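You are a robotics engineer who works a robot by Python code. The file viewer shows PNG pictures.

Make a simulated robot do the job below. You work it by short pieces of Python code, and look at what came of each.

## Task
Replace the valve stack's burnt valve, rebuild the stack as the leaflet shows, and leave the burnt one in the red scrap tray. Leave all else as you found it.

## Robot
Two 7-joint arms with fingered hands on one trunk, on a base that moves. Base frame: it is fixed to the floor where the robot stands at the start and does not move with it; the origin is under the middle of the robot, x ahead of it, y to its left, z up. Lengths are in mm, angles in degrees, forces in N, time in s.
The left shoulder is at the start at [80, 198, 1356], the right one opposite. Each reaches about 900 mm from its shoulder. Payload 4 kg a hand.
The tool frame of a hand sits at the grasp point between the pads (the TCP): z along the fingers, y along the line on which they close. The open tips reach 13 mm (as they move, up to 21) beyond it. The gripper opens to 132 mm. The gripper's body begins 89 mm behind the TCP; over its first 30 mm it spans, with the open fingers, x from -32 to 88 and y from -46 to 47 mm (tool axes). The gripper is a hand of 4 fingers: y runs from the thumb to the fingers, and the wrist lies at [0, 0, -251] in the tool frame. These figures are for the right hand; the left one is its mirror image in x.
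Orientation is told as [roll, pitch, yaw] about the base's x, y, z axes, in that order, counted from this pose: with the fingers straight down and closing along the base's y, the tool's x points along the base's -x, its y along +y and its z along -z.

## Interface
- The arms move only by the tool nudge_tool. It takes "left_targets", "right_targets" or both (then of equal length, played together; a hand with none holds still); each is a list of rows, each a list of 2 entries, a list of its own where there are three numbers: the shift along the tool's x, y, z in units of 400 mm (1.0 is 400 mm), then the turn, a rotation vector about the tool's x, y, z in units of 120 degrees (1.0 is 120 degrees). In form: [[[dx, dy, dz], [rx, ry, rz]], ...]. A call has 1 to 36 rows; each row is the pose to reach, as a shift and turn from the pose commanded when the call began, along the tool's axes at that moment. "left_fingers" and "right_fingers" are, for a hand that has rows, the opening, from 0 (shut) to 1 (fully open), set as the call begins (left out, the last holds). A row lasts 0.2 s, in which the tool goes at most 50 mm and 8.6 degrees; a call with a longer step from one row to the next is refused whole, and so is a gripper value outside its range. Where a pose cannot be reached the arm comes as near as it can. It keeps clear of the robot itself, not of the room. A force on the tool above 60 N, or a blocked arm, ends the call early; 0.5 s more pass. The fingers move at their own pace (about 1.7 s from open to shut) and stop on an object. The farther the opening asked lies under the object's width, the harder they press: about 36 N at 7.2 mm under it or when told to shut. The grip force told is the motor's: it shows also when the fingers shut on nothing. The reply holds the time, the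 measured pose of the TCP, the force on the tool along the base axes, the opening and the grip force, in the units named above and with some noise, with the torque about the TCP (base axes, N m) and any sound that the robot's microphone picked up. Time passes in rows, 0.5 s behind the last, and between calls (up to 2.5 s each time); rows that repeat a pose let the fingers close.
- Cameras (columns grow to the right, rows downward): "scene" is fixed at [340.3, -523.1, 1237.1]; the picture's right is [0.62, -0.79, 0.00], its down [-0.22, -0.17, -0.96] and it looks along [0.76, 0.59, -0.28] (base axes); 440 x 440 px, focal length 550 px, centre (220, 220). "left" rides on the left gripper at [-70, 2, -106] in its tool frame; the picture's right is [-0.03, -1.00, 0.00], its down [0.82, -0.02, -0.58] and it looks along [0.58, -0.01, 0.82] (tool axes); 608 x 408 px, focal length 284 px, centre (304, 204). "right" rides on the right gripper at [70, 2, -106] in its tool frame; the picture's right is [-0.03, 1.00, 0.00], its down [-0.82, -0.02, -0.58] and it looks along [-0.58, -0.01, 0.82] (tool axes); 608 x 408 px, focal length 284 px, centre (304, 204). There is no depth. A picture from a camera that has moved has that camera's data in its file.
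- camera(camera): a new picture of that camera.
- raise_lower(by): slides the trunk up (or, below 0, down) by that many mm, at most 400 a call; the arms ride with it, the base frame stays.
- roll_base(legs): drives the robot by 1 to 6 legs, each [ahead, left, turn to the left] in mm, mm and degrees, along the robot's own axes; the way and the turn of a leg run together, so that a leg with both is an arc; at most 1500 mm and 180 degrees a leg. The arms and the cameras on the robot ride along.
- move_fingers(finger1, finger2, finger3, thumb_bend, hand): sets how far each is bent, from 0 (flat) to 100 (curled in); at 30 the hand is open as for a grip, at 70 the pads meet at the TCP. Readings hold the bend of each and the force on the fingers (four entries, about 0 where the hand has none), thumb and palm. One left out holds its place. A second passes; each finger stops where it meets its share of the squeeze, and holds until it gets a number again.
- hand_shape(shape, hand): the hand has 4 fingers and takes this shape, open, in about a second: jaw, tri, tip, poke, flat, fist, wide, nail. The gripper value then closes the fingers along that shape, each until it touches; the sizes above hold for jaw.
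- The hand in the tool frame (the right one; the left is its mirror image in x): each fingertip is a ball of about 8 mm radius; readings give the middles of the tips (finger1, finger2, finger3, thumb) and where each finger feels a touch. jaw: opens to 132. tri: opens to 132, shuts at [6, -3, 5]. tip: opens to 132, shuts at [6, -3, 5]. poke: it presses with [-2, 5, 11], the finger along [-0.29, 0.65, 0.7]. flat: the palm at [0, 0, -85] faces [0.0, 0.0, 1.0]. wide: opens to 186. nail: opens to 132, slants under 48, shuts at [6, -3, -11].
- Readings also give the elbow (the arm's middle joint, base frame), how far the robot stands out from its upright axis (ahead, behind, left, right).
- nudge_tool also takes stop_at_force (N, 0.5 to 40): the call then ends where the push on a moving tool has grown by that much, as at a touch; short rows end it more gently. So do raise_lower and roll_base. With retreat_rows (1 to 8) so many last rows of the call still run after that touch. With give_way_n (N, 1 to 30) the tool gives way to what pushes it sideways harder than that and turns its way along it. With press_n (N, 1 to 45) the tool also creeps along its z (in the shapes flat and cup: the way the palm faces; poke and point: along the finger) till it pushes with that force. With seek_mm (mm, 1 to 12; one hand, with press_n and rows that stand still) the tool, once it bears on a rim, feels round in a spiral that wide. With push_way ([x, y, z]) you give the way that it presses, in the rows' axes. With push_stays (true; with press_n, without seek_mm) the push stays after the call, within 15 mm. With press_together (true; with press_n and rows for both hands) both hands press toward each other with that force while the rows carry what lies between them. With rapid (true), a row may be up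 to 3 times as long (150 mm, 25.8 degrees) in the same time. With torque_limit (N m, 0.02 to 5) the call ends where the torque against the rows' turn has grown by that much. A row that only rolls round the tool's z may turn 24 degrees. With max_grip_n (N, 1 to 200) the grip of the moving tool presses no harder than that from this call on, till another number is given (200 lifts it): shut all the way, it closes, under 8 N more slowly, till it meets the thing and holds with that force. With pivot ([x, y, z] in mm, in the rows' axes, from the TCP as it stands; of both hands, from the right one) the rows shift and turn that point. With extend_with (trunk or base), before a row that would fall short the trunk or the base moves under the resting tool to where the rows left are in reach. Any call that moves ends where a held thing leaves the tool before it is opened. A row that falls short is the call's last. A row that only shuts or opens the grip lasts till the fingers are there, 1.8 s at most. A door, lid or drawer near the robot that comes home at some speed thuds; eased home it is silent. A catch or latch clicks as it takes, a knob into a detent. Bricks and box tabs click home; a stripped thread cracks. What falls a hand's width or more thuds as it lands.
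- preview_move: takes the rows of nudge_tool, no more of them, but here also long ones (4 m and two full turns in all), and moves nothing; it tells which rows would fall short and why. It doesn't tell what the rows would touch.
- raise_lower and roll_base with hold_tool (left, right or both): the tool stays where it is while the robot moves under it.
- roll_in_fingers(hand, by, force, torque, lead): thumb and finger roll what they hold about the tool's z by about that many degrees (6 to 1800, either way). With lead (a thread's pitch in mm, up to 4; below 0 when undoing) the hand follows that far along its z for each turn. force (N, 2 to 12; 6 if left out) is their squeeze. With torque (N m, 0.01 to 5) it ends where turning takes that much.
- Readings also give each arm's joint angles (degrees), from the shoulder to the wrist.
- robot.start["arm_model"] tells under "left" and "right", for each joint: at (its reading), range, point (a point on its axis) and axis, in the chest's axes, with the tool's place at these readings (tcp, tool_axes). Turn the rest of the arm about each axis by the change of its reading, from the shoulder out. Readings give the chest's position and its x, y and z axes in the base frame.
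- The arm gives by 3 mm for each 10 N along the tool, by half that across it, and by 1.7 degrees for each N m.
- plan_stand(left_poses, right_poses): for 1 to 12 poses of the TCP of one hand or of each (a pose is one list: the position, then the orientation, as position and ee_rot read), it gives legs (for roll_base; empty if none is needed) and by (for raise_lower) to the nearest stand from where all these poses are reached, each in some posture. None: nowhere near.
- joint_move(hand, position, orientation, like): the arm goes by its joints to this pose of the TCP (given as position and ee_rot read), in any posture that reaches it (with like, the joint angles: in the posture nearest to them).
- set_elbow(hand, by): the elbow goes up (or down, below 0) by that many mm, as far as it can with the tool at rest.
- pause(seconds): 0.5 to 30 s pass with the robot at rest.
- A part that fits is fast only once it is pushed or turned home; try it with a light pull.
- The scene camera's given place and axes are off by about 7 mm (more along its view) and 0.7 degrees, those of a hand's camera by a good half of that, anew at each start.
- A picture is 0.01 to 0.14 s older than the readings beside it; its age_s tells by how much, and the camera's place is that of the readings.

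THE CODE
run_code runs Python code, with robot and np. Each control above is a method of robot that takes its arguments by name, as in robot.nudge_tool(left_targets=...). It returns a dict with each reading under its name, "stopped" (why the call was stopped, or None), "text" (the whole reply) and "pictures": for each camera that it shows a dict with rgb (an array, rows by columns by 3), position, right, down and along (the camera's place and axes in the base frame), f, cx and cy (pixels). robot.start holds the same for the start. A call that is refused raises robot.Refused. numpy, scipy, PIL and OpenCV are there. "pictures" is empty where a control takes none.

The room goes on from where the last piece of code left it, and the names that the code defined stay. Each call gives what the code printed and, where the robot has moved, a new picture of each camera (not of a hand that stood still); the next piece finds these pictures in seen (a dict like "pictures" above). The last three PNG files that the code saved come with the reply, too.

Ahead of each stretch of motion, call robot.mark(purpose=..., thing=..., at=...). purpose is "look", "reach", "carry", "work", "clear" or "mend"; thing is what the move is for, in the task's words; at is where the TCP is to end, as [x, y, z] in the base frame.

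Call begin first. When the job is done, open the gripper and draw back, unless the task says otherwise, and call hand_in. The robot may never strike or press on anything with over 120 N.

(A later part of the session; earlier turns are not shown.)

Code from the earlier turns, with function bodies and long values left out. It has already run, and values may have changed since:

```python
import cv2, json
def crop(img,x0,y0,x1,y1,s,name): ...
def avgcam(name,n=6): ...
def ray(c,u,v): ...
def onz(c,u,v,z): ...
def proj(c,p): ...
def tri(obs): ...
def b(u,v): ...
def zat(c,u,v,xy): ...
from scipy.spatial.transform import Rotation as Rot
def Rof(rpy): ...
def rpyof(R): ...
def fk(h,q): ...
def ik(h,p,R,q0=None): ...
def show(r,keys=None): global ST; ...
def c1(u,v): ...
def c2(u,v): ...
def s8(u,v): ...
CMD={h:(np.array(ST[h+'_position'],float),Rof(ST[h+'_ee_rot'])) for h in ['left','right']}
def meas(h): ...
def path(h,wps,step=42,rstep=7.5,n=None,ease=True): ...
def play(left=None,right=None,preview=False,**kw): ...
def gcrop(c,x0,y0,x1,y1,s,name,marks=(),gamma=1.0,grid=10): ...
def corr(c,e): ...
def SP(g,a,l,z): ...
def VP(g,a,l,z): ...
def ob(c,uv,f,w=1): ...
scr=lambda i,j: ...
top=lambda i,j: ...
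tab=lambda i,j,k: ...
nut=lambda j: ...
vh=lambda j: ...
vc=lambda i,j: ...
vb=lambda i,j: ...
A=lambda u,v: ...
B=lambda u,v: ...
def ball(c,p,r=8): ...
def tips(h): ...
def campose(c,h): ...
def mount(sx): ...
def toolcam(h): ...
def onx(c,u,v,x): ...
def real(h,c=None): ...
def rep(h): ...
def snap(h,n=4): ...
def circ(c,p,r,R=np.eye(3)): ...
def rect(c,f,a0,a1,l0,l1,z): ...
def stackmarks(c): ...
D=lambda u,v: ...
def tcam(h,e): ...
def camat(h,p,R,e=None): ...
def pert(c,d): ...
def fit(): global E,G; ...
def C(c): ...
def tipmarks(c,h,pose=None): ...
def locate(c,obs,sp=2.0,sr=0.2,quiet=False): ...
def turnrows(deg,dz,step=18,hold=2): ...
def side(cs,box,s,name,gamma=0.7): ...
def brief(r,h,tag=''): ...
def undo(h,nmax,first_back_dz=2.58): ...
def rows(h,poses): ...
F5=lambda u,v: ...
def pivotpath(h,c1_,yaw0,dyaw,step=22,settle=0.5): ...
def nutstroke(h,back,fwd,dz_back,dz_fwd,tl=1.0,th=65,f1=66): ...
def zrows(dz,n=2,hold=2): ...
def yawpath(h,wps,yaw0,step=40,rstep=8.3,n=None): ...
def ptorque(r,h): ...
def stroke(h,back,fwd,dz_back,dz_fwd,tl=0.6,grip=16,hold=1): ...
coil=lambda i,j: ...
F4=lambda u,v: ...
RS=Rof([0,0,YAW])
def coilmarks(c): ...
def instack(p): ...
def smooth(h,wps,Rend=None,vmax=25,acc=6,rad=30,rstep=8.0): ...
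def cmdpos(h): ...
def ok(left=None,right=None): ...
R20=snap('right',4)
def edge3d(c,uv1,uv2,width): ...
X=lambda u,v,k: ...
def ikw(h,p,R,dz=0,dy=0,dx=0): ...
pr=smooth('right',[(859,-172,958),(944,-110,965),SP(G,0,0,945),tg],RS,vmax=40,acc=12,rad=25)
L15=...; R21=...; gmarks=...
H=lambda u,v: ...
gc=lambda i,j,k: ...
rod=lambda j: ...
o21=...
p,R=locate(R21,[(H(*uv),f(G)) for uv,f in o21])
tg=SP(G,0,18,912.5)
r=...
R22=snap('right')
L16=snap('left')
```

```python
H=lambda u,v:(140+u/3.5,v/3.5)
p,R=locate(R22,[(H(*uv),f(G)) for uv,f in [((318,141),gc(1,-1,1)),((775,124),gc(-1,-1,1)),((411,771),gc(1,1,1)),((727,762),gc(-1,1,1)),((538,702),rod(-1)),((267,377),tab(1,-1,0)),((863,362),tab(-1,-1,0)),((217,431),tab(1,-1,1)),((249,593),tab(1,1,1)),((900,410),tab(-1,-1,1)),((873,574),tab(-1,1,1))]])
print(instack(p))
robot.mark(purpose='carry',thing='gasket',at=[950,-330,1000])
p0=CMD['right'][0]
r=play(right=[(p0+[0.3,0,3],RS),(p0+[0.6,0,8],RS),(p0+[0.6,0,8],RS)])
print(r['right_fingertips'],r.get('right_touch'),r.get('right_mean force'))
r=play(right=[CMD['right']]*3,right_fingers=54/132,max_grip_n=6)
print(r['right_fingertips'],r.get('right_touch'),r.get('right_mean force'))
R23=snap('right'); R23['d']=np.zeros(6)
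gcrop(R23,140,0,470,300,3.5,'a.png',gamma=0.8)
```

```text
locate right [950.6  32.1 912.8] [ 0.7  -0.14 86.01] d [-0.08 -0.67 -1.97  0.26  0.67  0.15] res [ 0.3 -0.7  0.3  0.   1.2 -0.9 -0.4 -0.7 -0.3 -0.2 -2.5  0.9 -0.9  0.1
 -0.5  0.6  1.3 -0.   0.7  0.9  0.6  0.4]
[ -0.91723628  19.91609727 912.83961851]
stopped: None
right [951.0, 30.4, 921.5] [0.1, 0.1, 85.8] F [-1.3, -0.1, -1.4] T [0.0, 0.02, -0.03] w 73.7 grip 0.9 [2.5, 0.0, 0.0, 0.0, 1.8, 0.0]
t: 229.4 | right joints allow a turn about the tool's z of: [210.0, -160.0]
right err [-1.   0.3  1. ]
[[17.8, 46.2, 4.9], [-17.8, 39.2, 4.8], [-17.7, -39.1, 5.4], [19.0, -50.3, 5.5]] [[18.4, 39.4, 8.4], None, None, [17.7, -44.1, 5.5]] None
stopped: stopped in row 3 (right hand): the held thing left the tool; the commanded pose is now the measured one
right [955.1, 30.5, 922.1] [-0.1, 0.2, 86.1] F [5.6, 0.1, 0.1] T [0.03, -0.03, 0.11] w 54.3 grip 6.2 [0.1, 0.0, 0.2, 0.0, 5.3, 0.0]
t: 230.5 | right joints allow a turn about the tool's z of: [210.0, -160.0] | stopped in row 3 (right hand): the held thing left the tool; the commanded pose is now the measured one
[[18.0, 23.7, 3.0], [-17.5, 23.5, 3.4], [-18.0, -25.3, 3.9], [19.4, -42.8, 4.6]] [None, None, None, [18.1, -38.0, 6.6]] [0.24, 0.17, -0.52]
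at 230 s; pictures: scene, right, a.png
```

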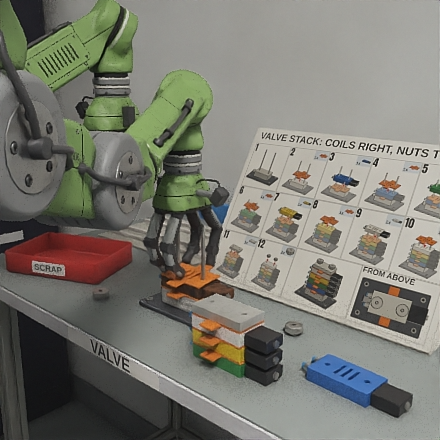

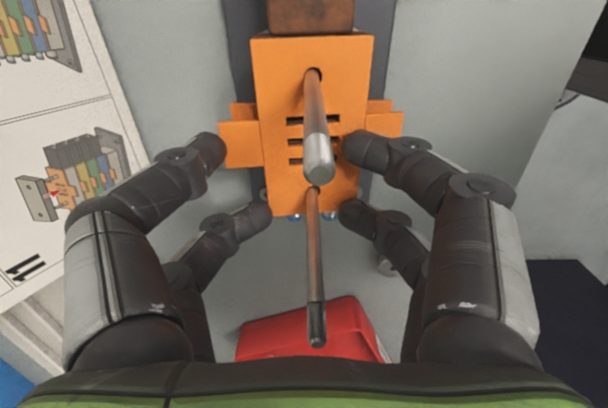

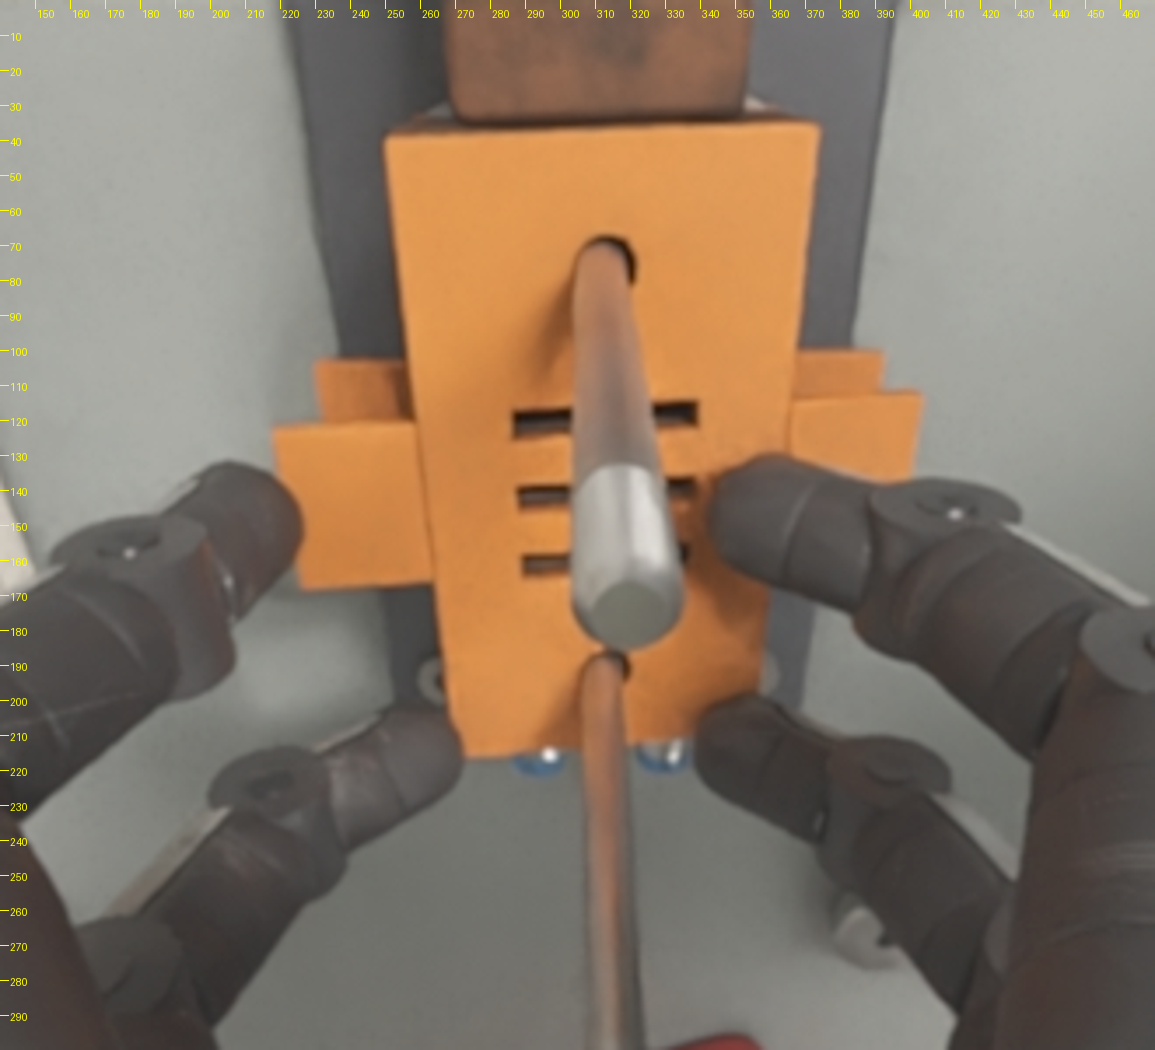

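```python
robot.mark(purpose='mend',thing='gasket',at=SP(G,0,18,910.3).round(0).tolist())
r=play(right=[CMD['right']]*2,right_fingers=100/132)
print(r['right_fingertips'],r.get('right_touch'),r.get('right_mean force'))
R24=snap('right'); R24['d']=np.zeros(6)
gcrop(R24,140,0,470,300,3.5,'a.png',marks=gmarks(R24,1),gamma=0.8)
```

```text
stopped: None
right [953.5, 30.1, 923.5] [-0.1, 0.2, 86.1] F [-1.1, -0.6, 0.1] T [0.0, -0.01, 0.02] w 99.3 grip 0.0 [0.1, 0.1, 0.0, 0.0, 0.0, 0.1]
t: 232.3 | right joints allow a turn about the tool's z of: [210.0, -160.0]
right err [-1.6 -0.4  1.4]
[[17.5, 57.0, 5.9], [-18.0, 57.9, 4.7], [-18.4, -57.7, 5.0], [19.1, -57.3, 5.8]] None [0.97, -0.24, -0.32]
at 232 s; pictures: scene, right, a.png
```

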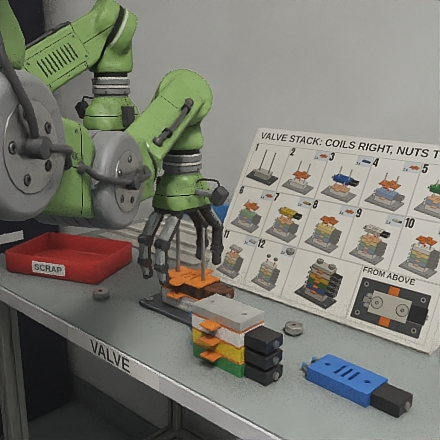

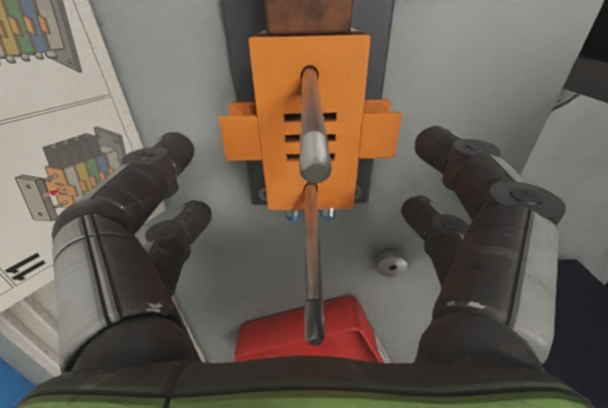

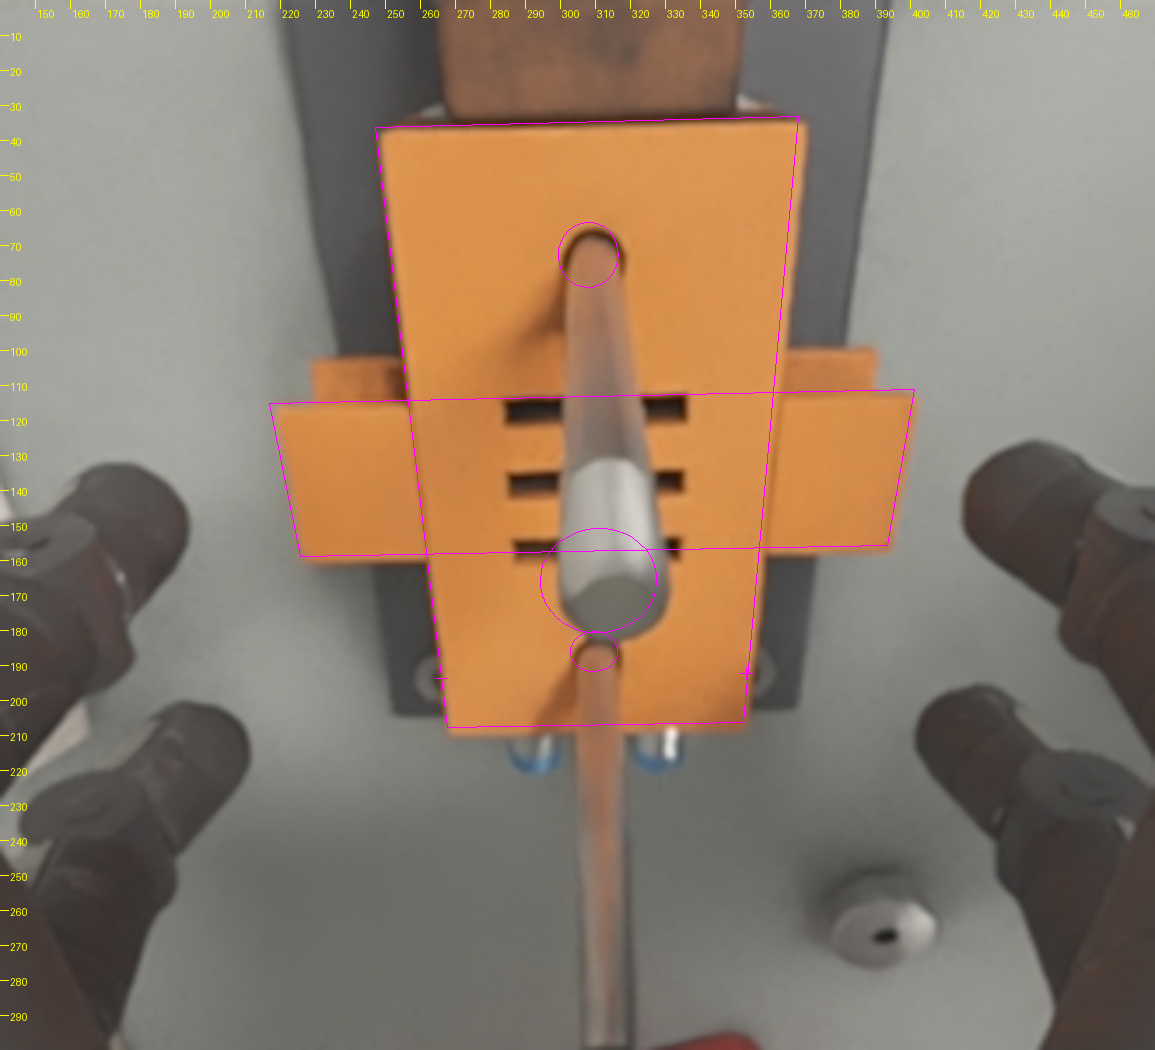

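```python
p,R=locate(R24,[(H(*uv),f(G)) for uv,f in [((378,133),gc(1,-1,1)),((808,123),gc(-1,-1,1)),((449,737),gc(1,1,1)),((749,730),gc(-1,1,1)),((615,606),rod(-1)),((310,360),tab(1,-1,0)),((877,348),tab(-1,-1,0)),((271,407),tab(1,-1,1)),((303,564),tab(1,1,1)),((915,393),tab(-1,-1,1)),((891,551),tab(-1,1,1))]])
print(instack(p))
CMD['right']=(p,Rof([0.0,0.1,86.05]))
tg=SP(G,0.5,18,910.3)
r=play(right=path('right',[(tg,RS)],step=4),stop_at_force=3)
if not r['stopped']:
    r=play(right=[CMD['right']]*3,right_fingers=67/132,max_grip_n=10)
    print(r['right_fingertips'],r.get('right_touch'),r.get('right_mean force'))
R25=snap('right'); R25['d']=np.zeros(6)
gcrop(R25,140,0,470,300,3.5,'a.png',marks=gmarks(R25,1),gamma=0.8)
```

```text
locate right [954.9  31.3 921.7] [ 5.000e-02 -4.000e-02  8.622e+01] d [ 0.46 -0.48 -1.17  0.18  0.18  0.08] res [ 0.2 -0.1 -0.9 -0.5  0.3 -0.9 -0.8 -0.3 -0.1 -0.2 -0.7  0.7  0.5  0.4
  0.3  0.8 -0.1 -0.3  1.3  0.7  0.2  0.1]
[  3.43618888  19.43680406 921.67768371]
stopped: None
right [949.6, 30.2, 910.0] [-0.1, 0.3, 85.6] F [-0.2, -0.1, 0.1] T [0.02, 0.02, 0.0] w 99.3 grip 0.1 [0.0, 0.1, 0.0, 0.1, 0.0, 0.1]
t: 233.7 | right joints allow a turn about the tool's z of: [200.0, -160.0]
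right err [-2.3  0.1 -0.3]
stopped: None
right [951.7, 29.6, 908.2] [-0.2, 0.2, 85.9] F [6.1, -0.9, 0.0] T [0.05, 0.02, 0.11] w 63.8 grip 1.8 [0.4, 0.0, 0.0, 0.0, 6.7, 0.1]
t: 235.4 | right joints allow a turn about the tool's z of: [200.0, -160.0]
right err [-0.2 -0.5 -2.1]
[[17.8, 35.8, 5.1], [-17.4, 31.1, 5.5], [-18.1, -31.6, 4.8], [18.9, -47.2, 4.6]] [None, None, None, [17.4, -41.2, 2.1]] [2.68, -0.19, 0.04]
at 235 s; pictures: scene, right, a.png
```

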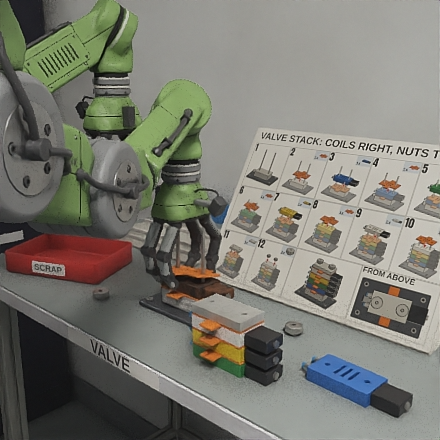

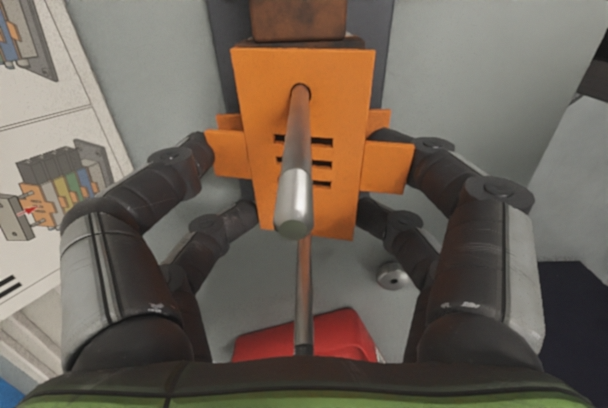

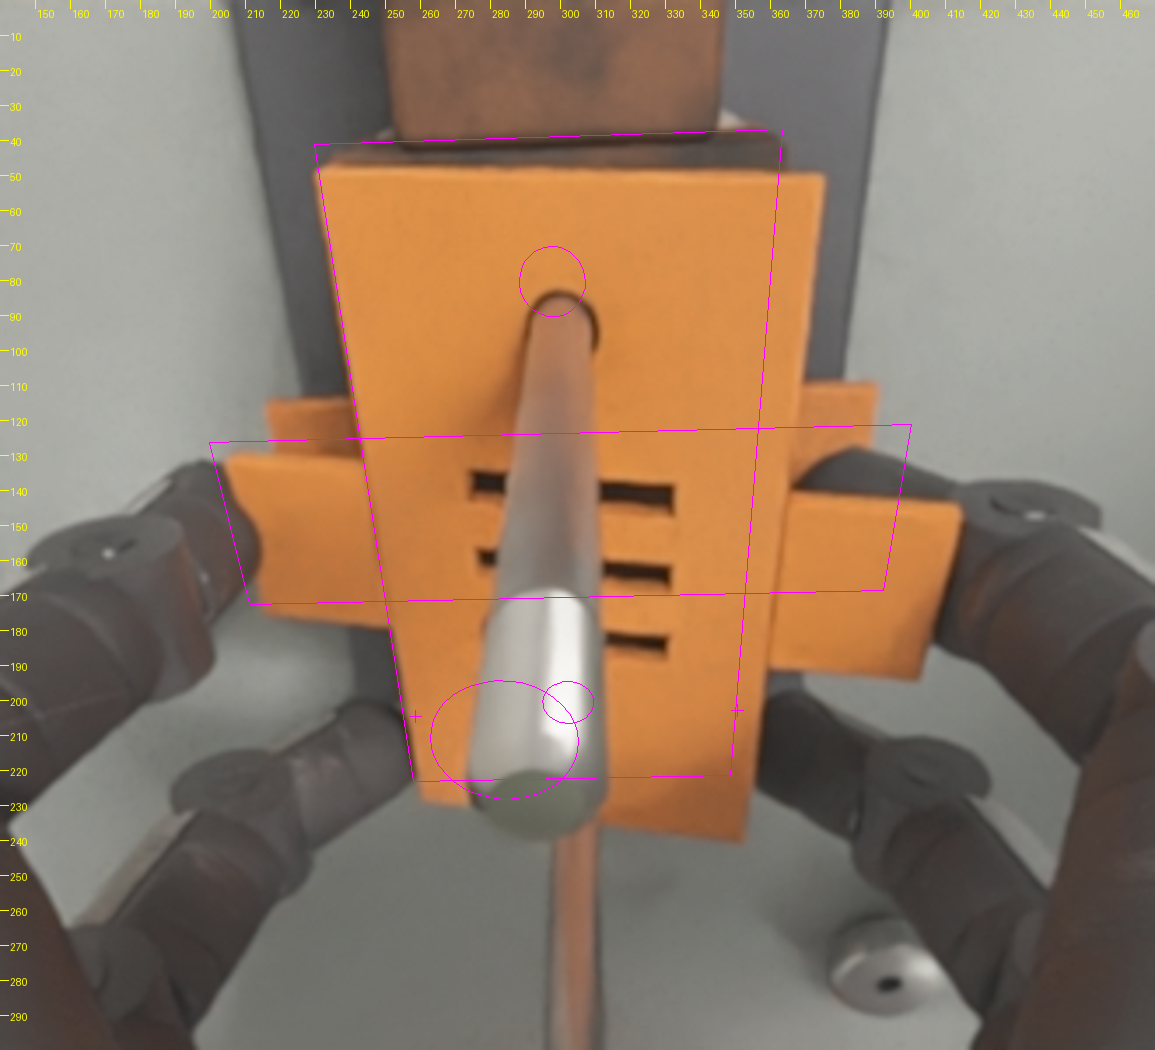

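```python
robot.mark(purpose='mend',thing='gasket',at=SP(G,0,18,913.3).round(0).tolist())
p0=CMD['right'][0]
r=play(right=[(p0,RS)]*2+[(p0+[0.5,0,1.5],RS),(p0+[1.0,0,3.3],RS)],right_fingers=98/132)
print(r['right_fingertips'],r.get('right_touch'),r.get('right_mean force'))
R26=snap('right'); R26['d']=np.zeros(6)
gcrop(R26,140,0,470,300,3.5,'a.png',marks=gmarks(R26,1),gamma=0.8)
```

```text
stopped: None
right [950.0, 29.6, 913.9] [-0.2, 0.2, 85.9] F [0.1, -0.1, -0.2] T [-0.02, 0.03, 0.01] w 96.8 grip 0.2 [0.1, 0.1, 0.1, 0.0, 0.0, 0.0]
t: 239.0 | right joints allow a turn about the tool's z of: [210.0, -160.0]
right err [-2.9 -0.5  0.3]
[[18.4, 56.8, 5.7], [-17.3, 57.1, 5.3], [-18.3, -57.0, 5.7], [19.5, -56.9, 5.9]] None None
at 239 s; pictures: scene, right, a.png
```

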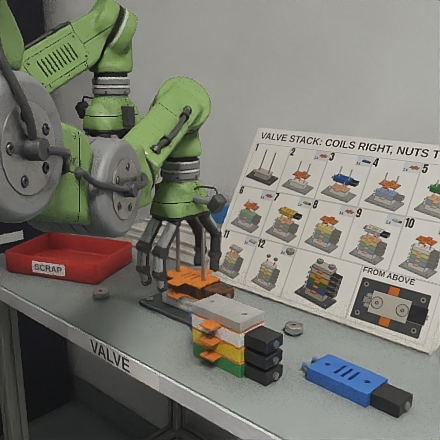

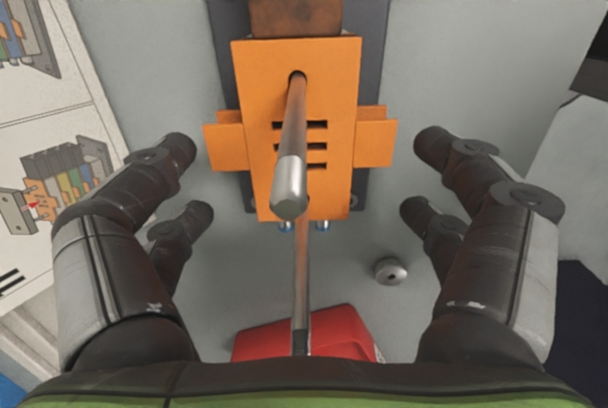

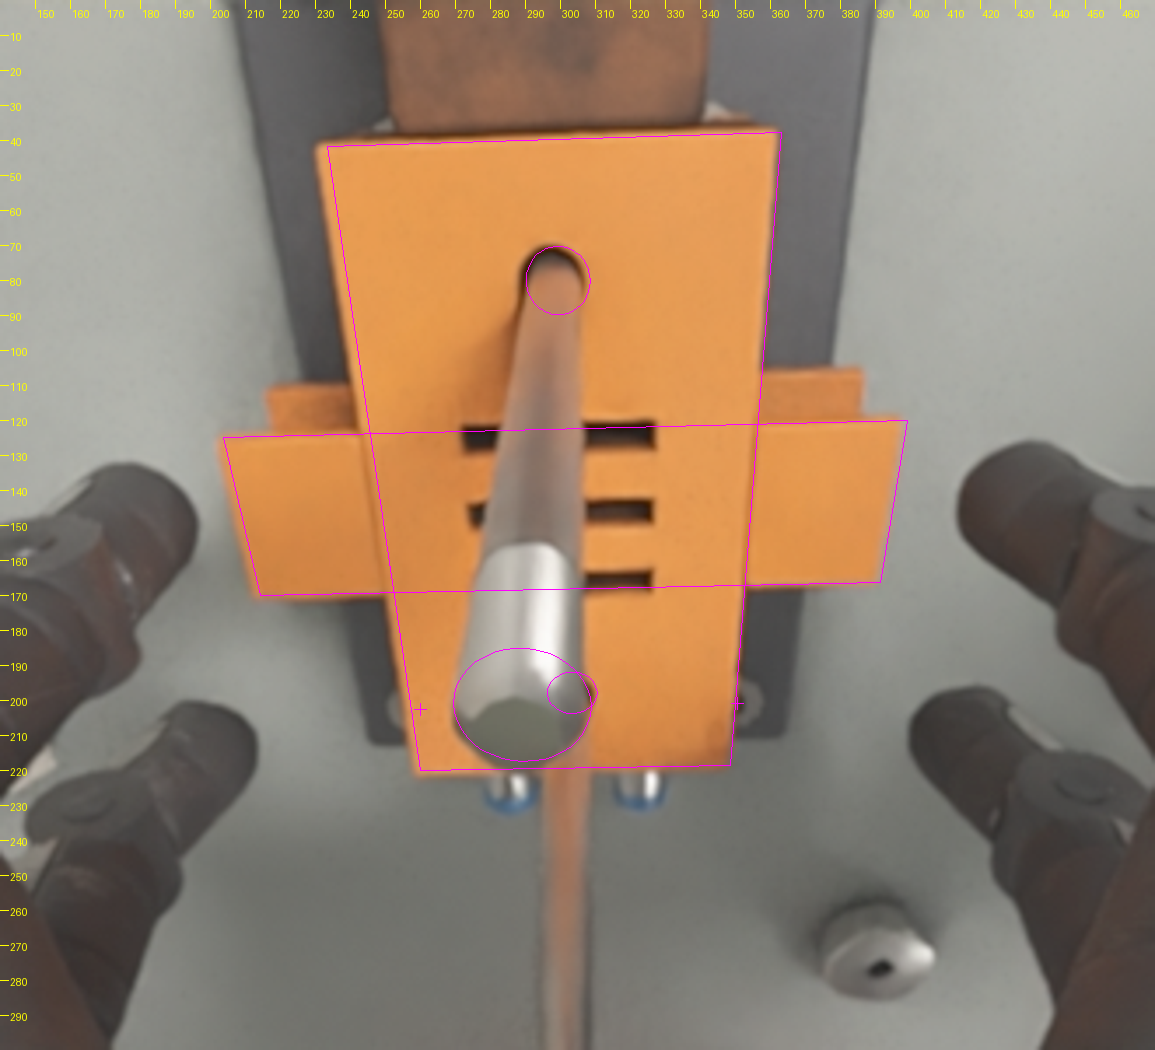

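```python
fs=[gc(1,-1,1),gc(-1,-1,1),gc(1,1,1),gc(-1,1,1),rod(-1),tab(1,-1,0),tab(-1,-1,0),tab(1,-1,1),tab(1,1,1),tab(-1,-1,1),tab(-1,1,1)]
u22=[(318,141),(775,124),(411,771),(727,762),(538,702),(267,377),(863,362),(217,431),(249,593),(900,410),(873,574)]
u26=[(316,146),(779,128),(413,776),(731,766),(523,733),(266,386),(864,367),(217,438),(251,600),(904,415),(879,582)]
for c,U in ((R22,u22),(R26,u26)):
    p,R=locate(c,[(H(*uv),f(G)) for uv,f in zip(U,fs)],sp=3,sr=0.5,quiet=True)
    print(instack(p).round(2),rpyof(R).round(2),[ (R.T@(SP(G,a,0,905.1)-p)).round(2) for a in (-41.8,41.8)])
u25=[(523,805),(266,402),(878,381)]
p,R=locate(R25,[(H(*uv),f(G)) for uv,f in zip([(533,803),(266,402),(878,381)],fs[4:7])],sp=3,sr=0.2,quiet=True); print(instack(p))
```

```text
[ -0.96  19.92 912.86] [ 0.73 -0.16 86.04] [array([19.75, 40.84,  8.23]), array([ 20.15, -42.76,   7.16])]
[-7.4000e-01  1.9540e+01  9.1166e+02] [ 0.28 -0.34 85.76] [array([19.58, 41.03,  6.65]), array([ 19.58, -42.57,   6.23])]
[3.87976685e-01 1.83090892e+01 9.08313313e+02]
at 239 s; pictures: none, as the robot has not moved
```

```python
p,R=locate(R26,[(H(*uv),f(G)) for uv,f in zip(u26,fs)],sp=3,sr=0.5,quiet=True)
CMD['right']=(p,RS)
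tg=SP(G,0.6,17.5,913.0)
r=play(right=[(tg,RS)]*2)
R27=snap('right'); R27['d']=np.zeros(6)
gcrop(R27,140,0,470,300,3.5,'a.png',gamma=0.8)
```

```text
stopped: None
right [952.6, 26.9, 916.2] [-0.1, 0.2, 85.9] F [-0.3, 0.4, -0.7] T [0.0, -0.01, -0.02] w 96.8 grip 0.0 [0.1, 0.1, 0.0, 0.0, 0.1, 0.0]
t: 239.5 | right joints allow a turn about the tool's z of: [210.0, -160.0]
right err [ 0.6 -2.7  3.2]
at 240 s; pictures: scene, a.png
```

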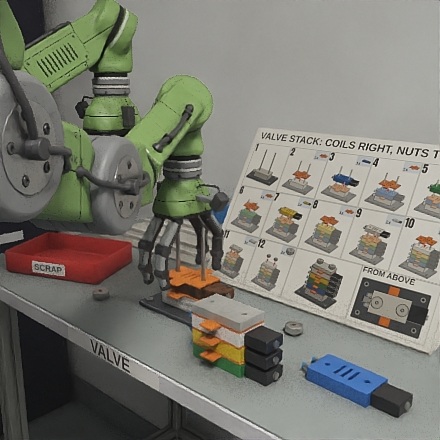

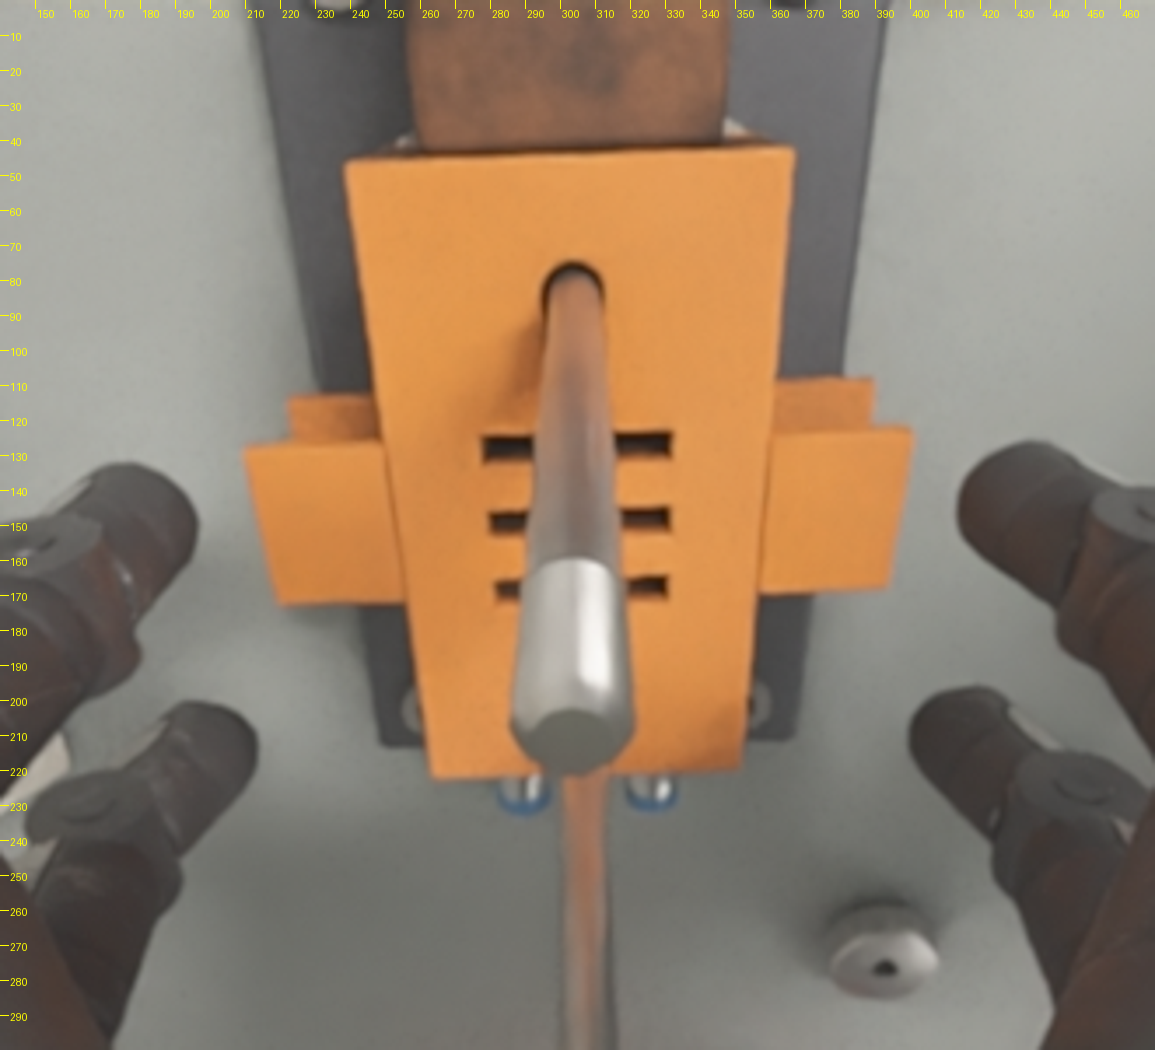

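```python
def corners(c,guess,win=3):
    g=cv2.cvtColor(c['rgb'],cv2.COLOR_RGB2GRAY)
    a=c['rgb'].astype(np.float32); o=(a[...,0]-a[...,2])
    pts=np.array(guess,np.float32).reshape(-1,1,2)-0.5
    q=cv2.cornerSubPix(o,pts.copy(),(win,win),(-1,-1),(cv2.TERM_CRITERIA_EPS+cv2.TERM_CRITERIA_COUNT,30,0.01))
    return q.reshape(-1,2)+0.5
R28=snap('right'); R28['d']=np.zeros(6)
print(R27['position'],R28['position'],np.abs(R28['rgb'].astype(float)-R27['rgb']).mean())
u27=[(345,163),(795,147),(432,781),(741,769),(571,742),(288,397),(873,378),(244,448),(277,605),(912,427),(887,587)]
p,R=locate(R27,[(H(*uv),f(G)) for uv,f in zip(u27,fs)],sp=3,sr=0.5,quiet=True)
print(instack(p).round(2),rpyof(R).round(2),[ (R.T@(SP(G,a,0,905.1)-p)).round(2) for a in (-41.8,41.8)])
gcrop(R28,140,0,470,300,3.5,'a.png',gamma=0.8)
```

```text
[ 946.   -41.4 1022.1] [ 946.   -41.4 1022.1] 6.8203151874785
[  1.39  17.43 913.8 ] [ 0.17 -0.36 85.78] [array([17.47, 43.17,  8.72]), array([ 17.49, -40.43,   8.48])]
at 240 s; pictures: a.png
```

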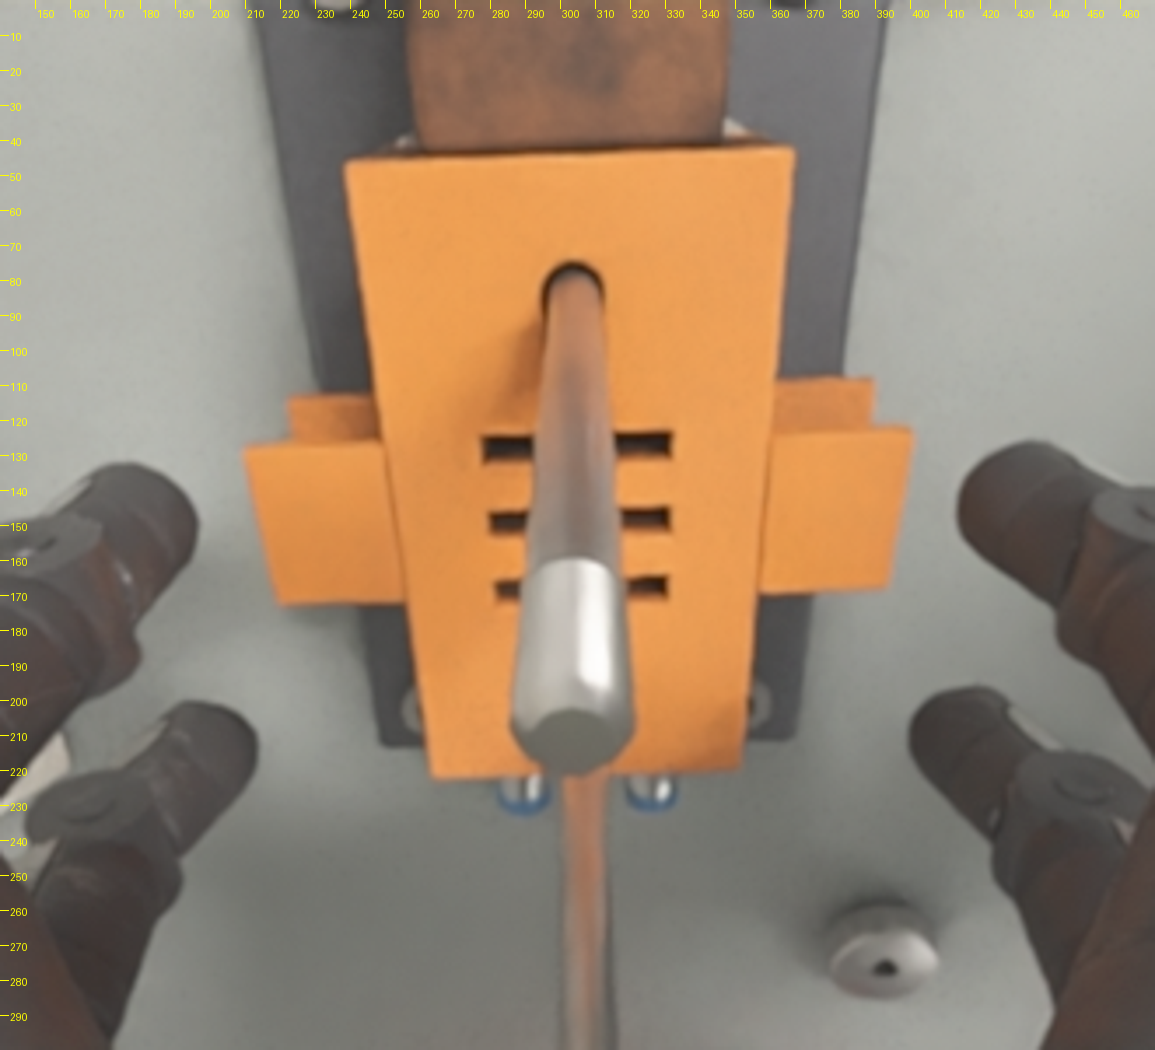

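```python
p0=CMD['right'][0]
r=play(right=[(p0+[-0.6,0,-1.0],RS)]*5)
R28=snap('right'); R28['d']=np.zeros(6)
def autofix(c,fs,guess,**kw):
    U=corners(c,guess); return U
U=corners(R28,[H(*u) for i,u in enumerate(u27) if i!=4]); U7=corners(R27,[H(*u) for i,u in enumerate(u27) if i!=4]); U2=corners(R22,[H(*u) for i,u in enumerate(u22) if i!=4])
f2=[f for i,f in enumerate(fs) if i!=4]
for c,UU in ((R22,U2),(R27,U7),(R28,U)):
    p,R=locate(c,[(uv,f(G)) for uv,f in zip(UU,f2)],sp=3,sr=0.3,quiet=True)
    print(instack(p).round(2),rpyof(R).round(2),[ (R.T@(SP(G,a,0,905.1)-p)).round(2) for a in (-41.8,41.8)])
gcrop(R28,140,0,470,300,3.5,'a.png',marks=list(U),gamma=0.8)
```

```text
stopped: None
right [951.5, 27.8, 913.6] [-0.1, 0.3, 85.9] F [0.7, -0.5, 1.0] T [0.01, -0.01, 0.01] w 96.8 grip 0.1 [0.1, 0.0, 0.1, 0.0, 0.0, 0.0]
t: 240.6 | right joints allow a turn about the tool's z of: [210.0, -160.0]
right err [ 0.1 -1.8  1.6]
[ -1.25  19.74 913.22] [2.000e-02 1.000e-02 8.607e+01] [array([19.53, 40.65,  8.13]), array([ 19.97, -42.95,   8.11])]
[  1.35  17.28 914.32] [-5.000e-02  3.800e-01  8.579e+01] [array([17.2 , 43.17,  9.29]), array([ 17.24, -40.43,   9.37])]
[7.2000e-01 1.6920e+01 9.1266e+02] [5.000e-02 5.300e-01 8.573e+01] [array([16.87, 42.5 ,  7.75]), array([ 16.83, -41.1 ,   7.67])]
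at 241 s; pictures: scene, a.png
```

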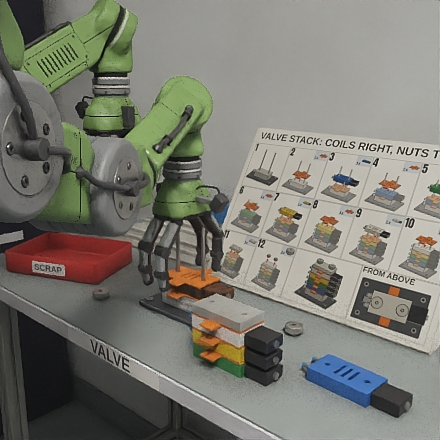

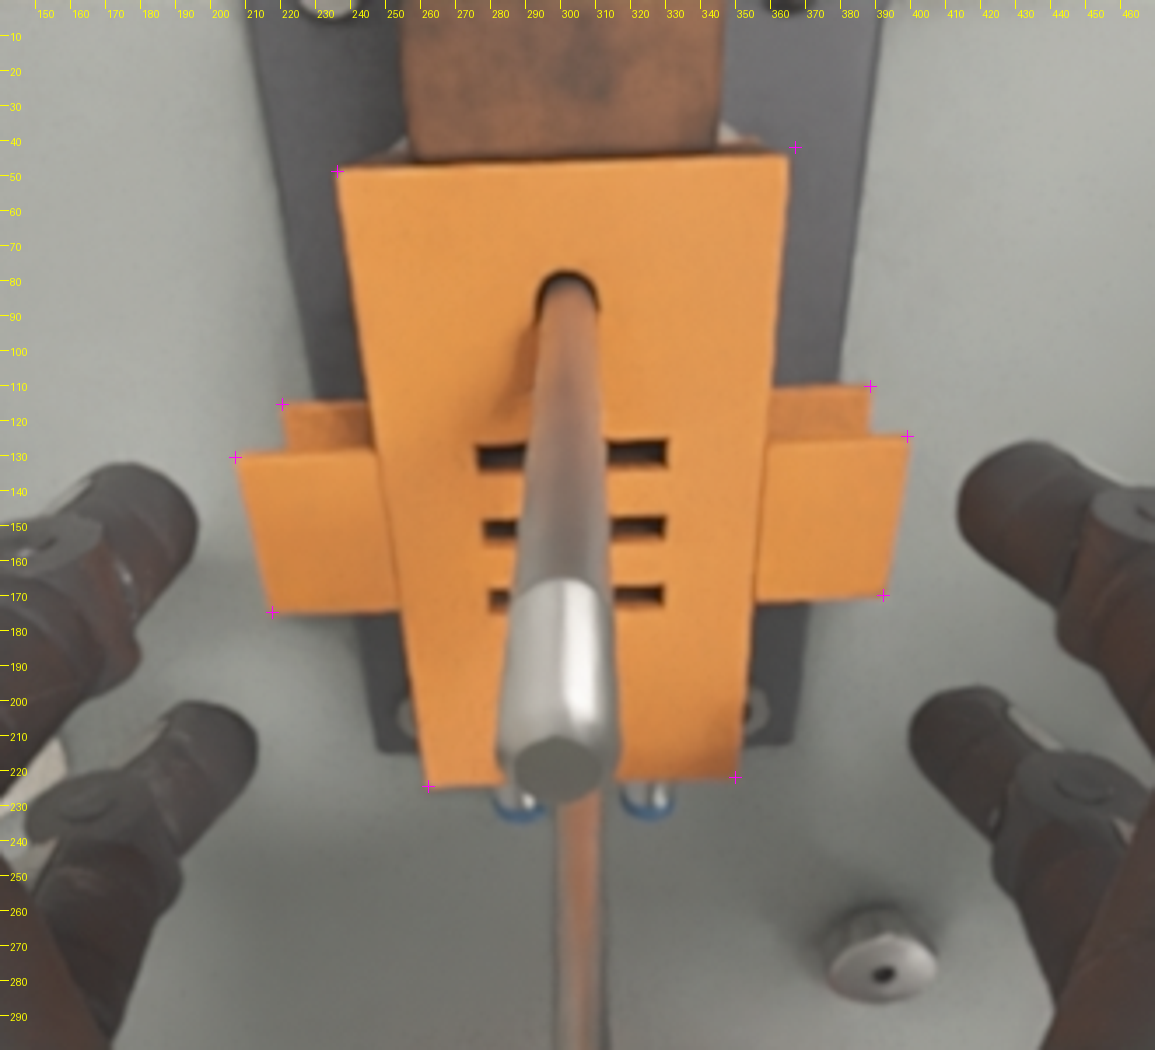

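```python
GK=dict(located=p.copy()); CMD['right']=(p,RS)
r=play(right=[CMD['right']]*4,right_fingers=0,max_grip_n=6)
print(r['right_fingertips'],r.get('right_touch'),r.get('right_mean force'))
R29=snap('right'); R29['d']=np.zeros(6); L17=snap('left')
gcrop(R29,140,0,470,300,3.5,'a.png',gamma=0.8)
gcrop(L17,240,190,390,320,7,'b.png',gamma=0.7)
```

```text
stopped: None
right [951.4, 27.9, 913.7] [-0.1, 0.2, 85.9] F [-0.7, 0.0, -0.1] T [0.03, 0.01, -0.02] w 69.3 grip 3.3 [0.0, 1.6, 1.3, 0.0, 0.0, 0.0]
t: 242.7 | right joints allow a turn about the tool's z of: [210.0, -160.0]
right err [-0.6 -1.1  1. ]
[[17.8, 49.6, 5.5], [-17.7, 30.6, 5.1], [-17.9, -31.2, 4.7], [18.9, -49.6, 5.0]] [None, [-17.6, 22.9, 6.4], [-18.2, -25.2, 7.0], None] [0.0, 0.14, 0.07]
at 243 s; pictures: scene, right, a.png, b.png
```

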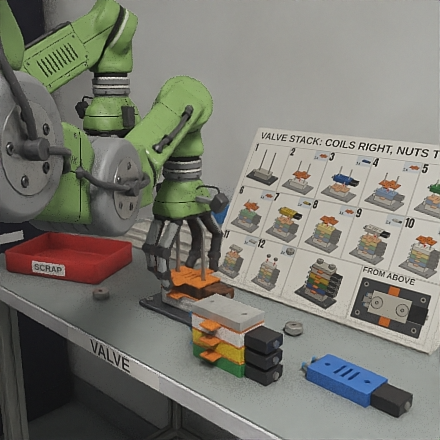

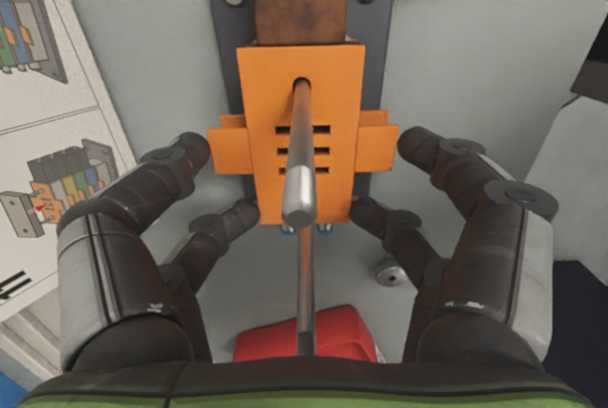

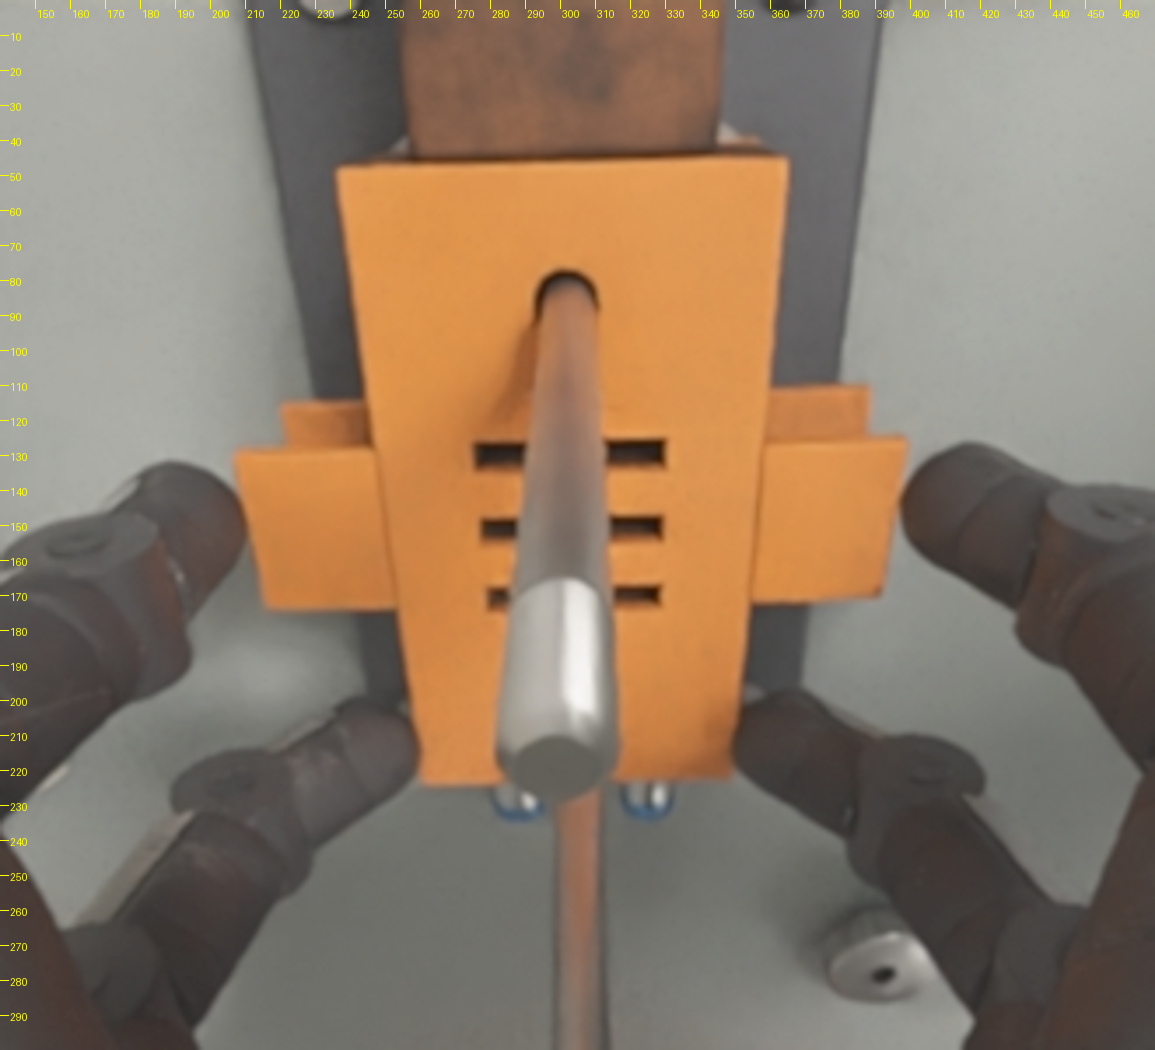

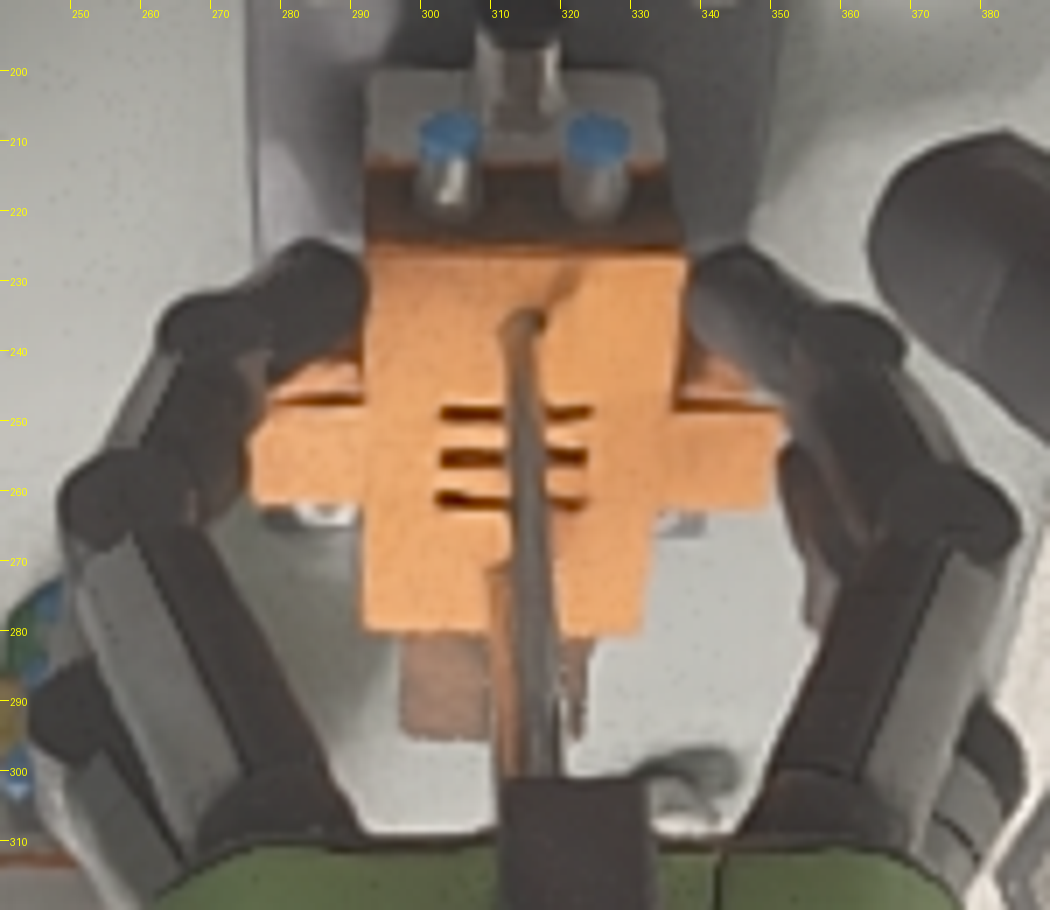

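```python
r=robot.pause(seconds=1.0); show(r,['right'])
print(r['right_fingertips'],r.get('right_touch'),r.get('right_mean force'),r['right_bend'])
```

```text
stopped: None
right [951.5, 27.8, 913.9] [-0.1, 0.2, 85.9] F [0.4, -0.1, 1.4] T [0.0, 0.01, 0.02] w 67.0 grip 5.2 [4.8, 5.7, 5.0, 0.0, 5.4, 0.0]
t: 243.7
[[17.7, 48.2, 4.8], [-19.1, 28.6, 5.0], [-18.7, -29.7, 4.6], [18.4, -47.5, 5.3]] [[17.4, 41.4, 6.2], [-17.6, 24.1, 6.1], [-18.1, -23.3, 5.8], [18.1, -42.3, 5.9]] [-0.34, -0.2, 0.69] [46.0, 57.0, 57.0, 46.0]
at 244 s; pictures: scene
```

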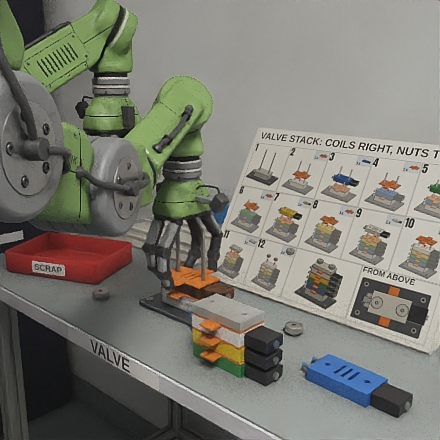

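```python
p0=CMD['right'][0]
r=play(right=[(p0,RS)]*2+[(p0+[0,0,-2.0],RS)]*4,right_fingers=90/132)
R30=snap('right'); R30['d']=np.zeros(6)
U=corners(R30,U+[0,1.5])
p,R=locate(R30,[(uv,f(G)) for uv,f in zip(U,f2)],sp=3,sr=0.3)
print(instack(p).round(2),rpyof(R).round(2),[ (R.T@(SP(G,a,0,905.1)-p)).round(2) for a in (-41.8,41.8)])
gcrop(R30,140,0,470,300,3.5,'a.png',marks=list(U),gamma=0.8)
```

```text
stopped: None
right [952.2, 27.1, 911.1] [-0.1, 0.2, 85.9] F [-0.4, -0.7, -0.5] T [0.0, 0.01, 0.04] w 91.1 grip 0.0 [0.0, 0.0, 0.0, 0.0, 0.1, 0.0]
t: 246.3 | right joints allow a turn about the tool's z of: [210.0, -160.0]
right err [ 0.2 -1.9  0.4]
locate right [951.5  29.  911. ] [-0.21  0.48 86.32] d [-0.39  0.49 -0.72 -0.25  0.01  0.44] res [ 0.1  0.1 -1.4  2.3  0.2 -0.1  0.1 -0.  -1.  -1.4  0.4  0.4 -0.4  0.
  0.2  0.   0.5 -0.6  1.  -0.4]
[1.700e-01 1.693e+01 9.110e+02] [-0.21  0.48 86.32] [array([16.47, 42.15,  5.89]), array([ 17.29, -41.44,   6.2 ])]
at 246 s; pictures: scene, right, a.png
```

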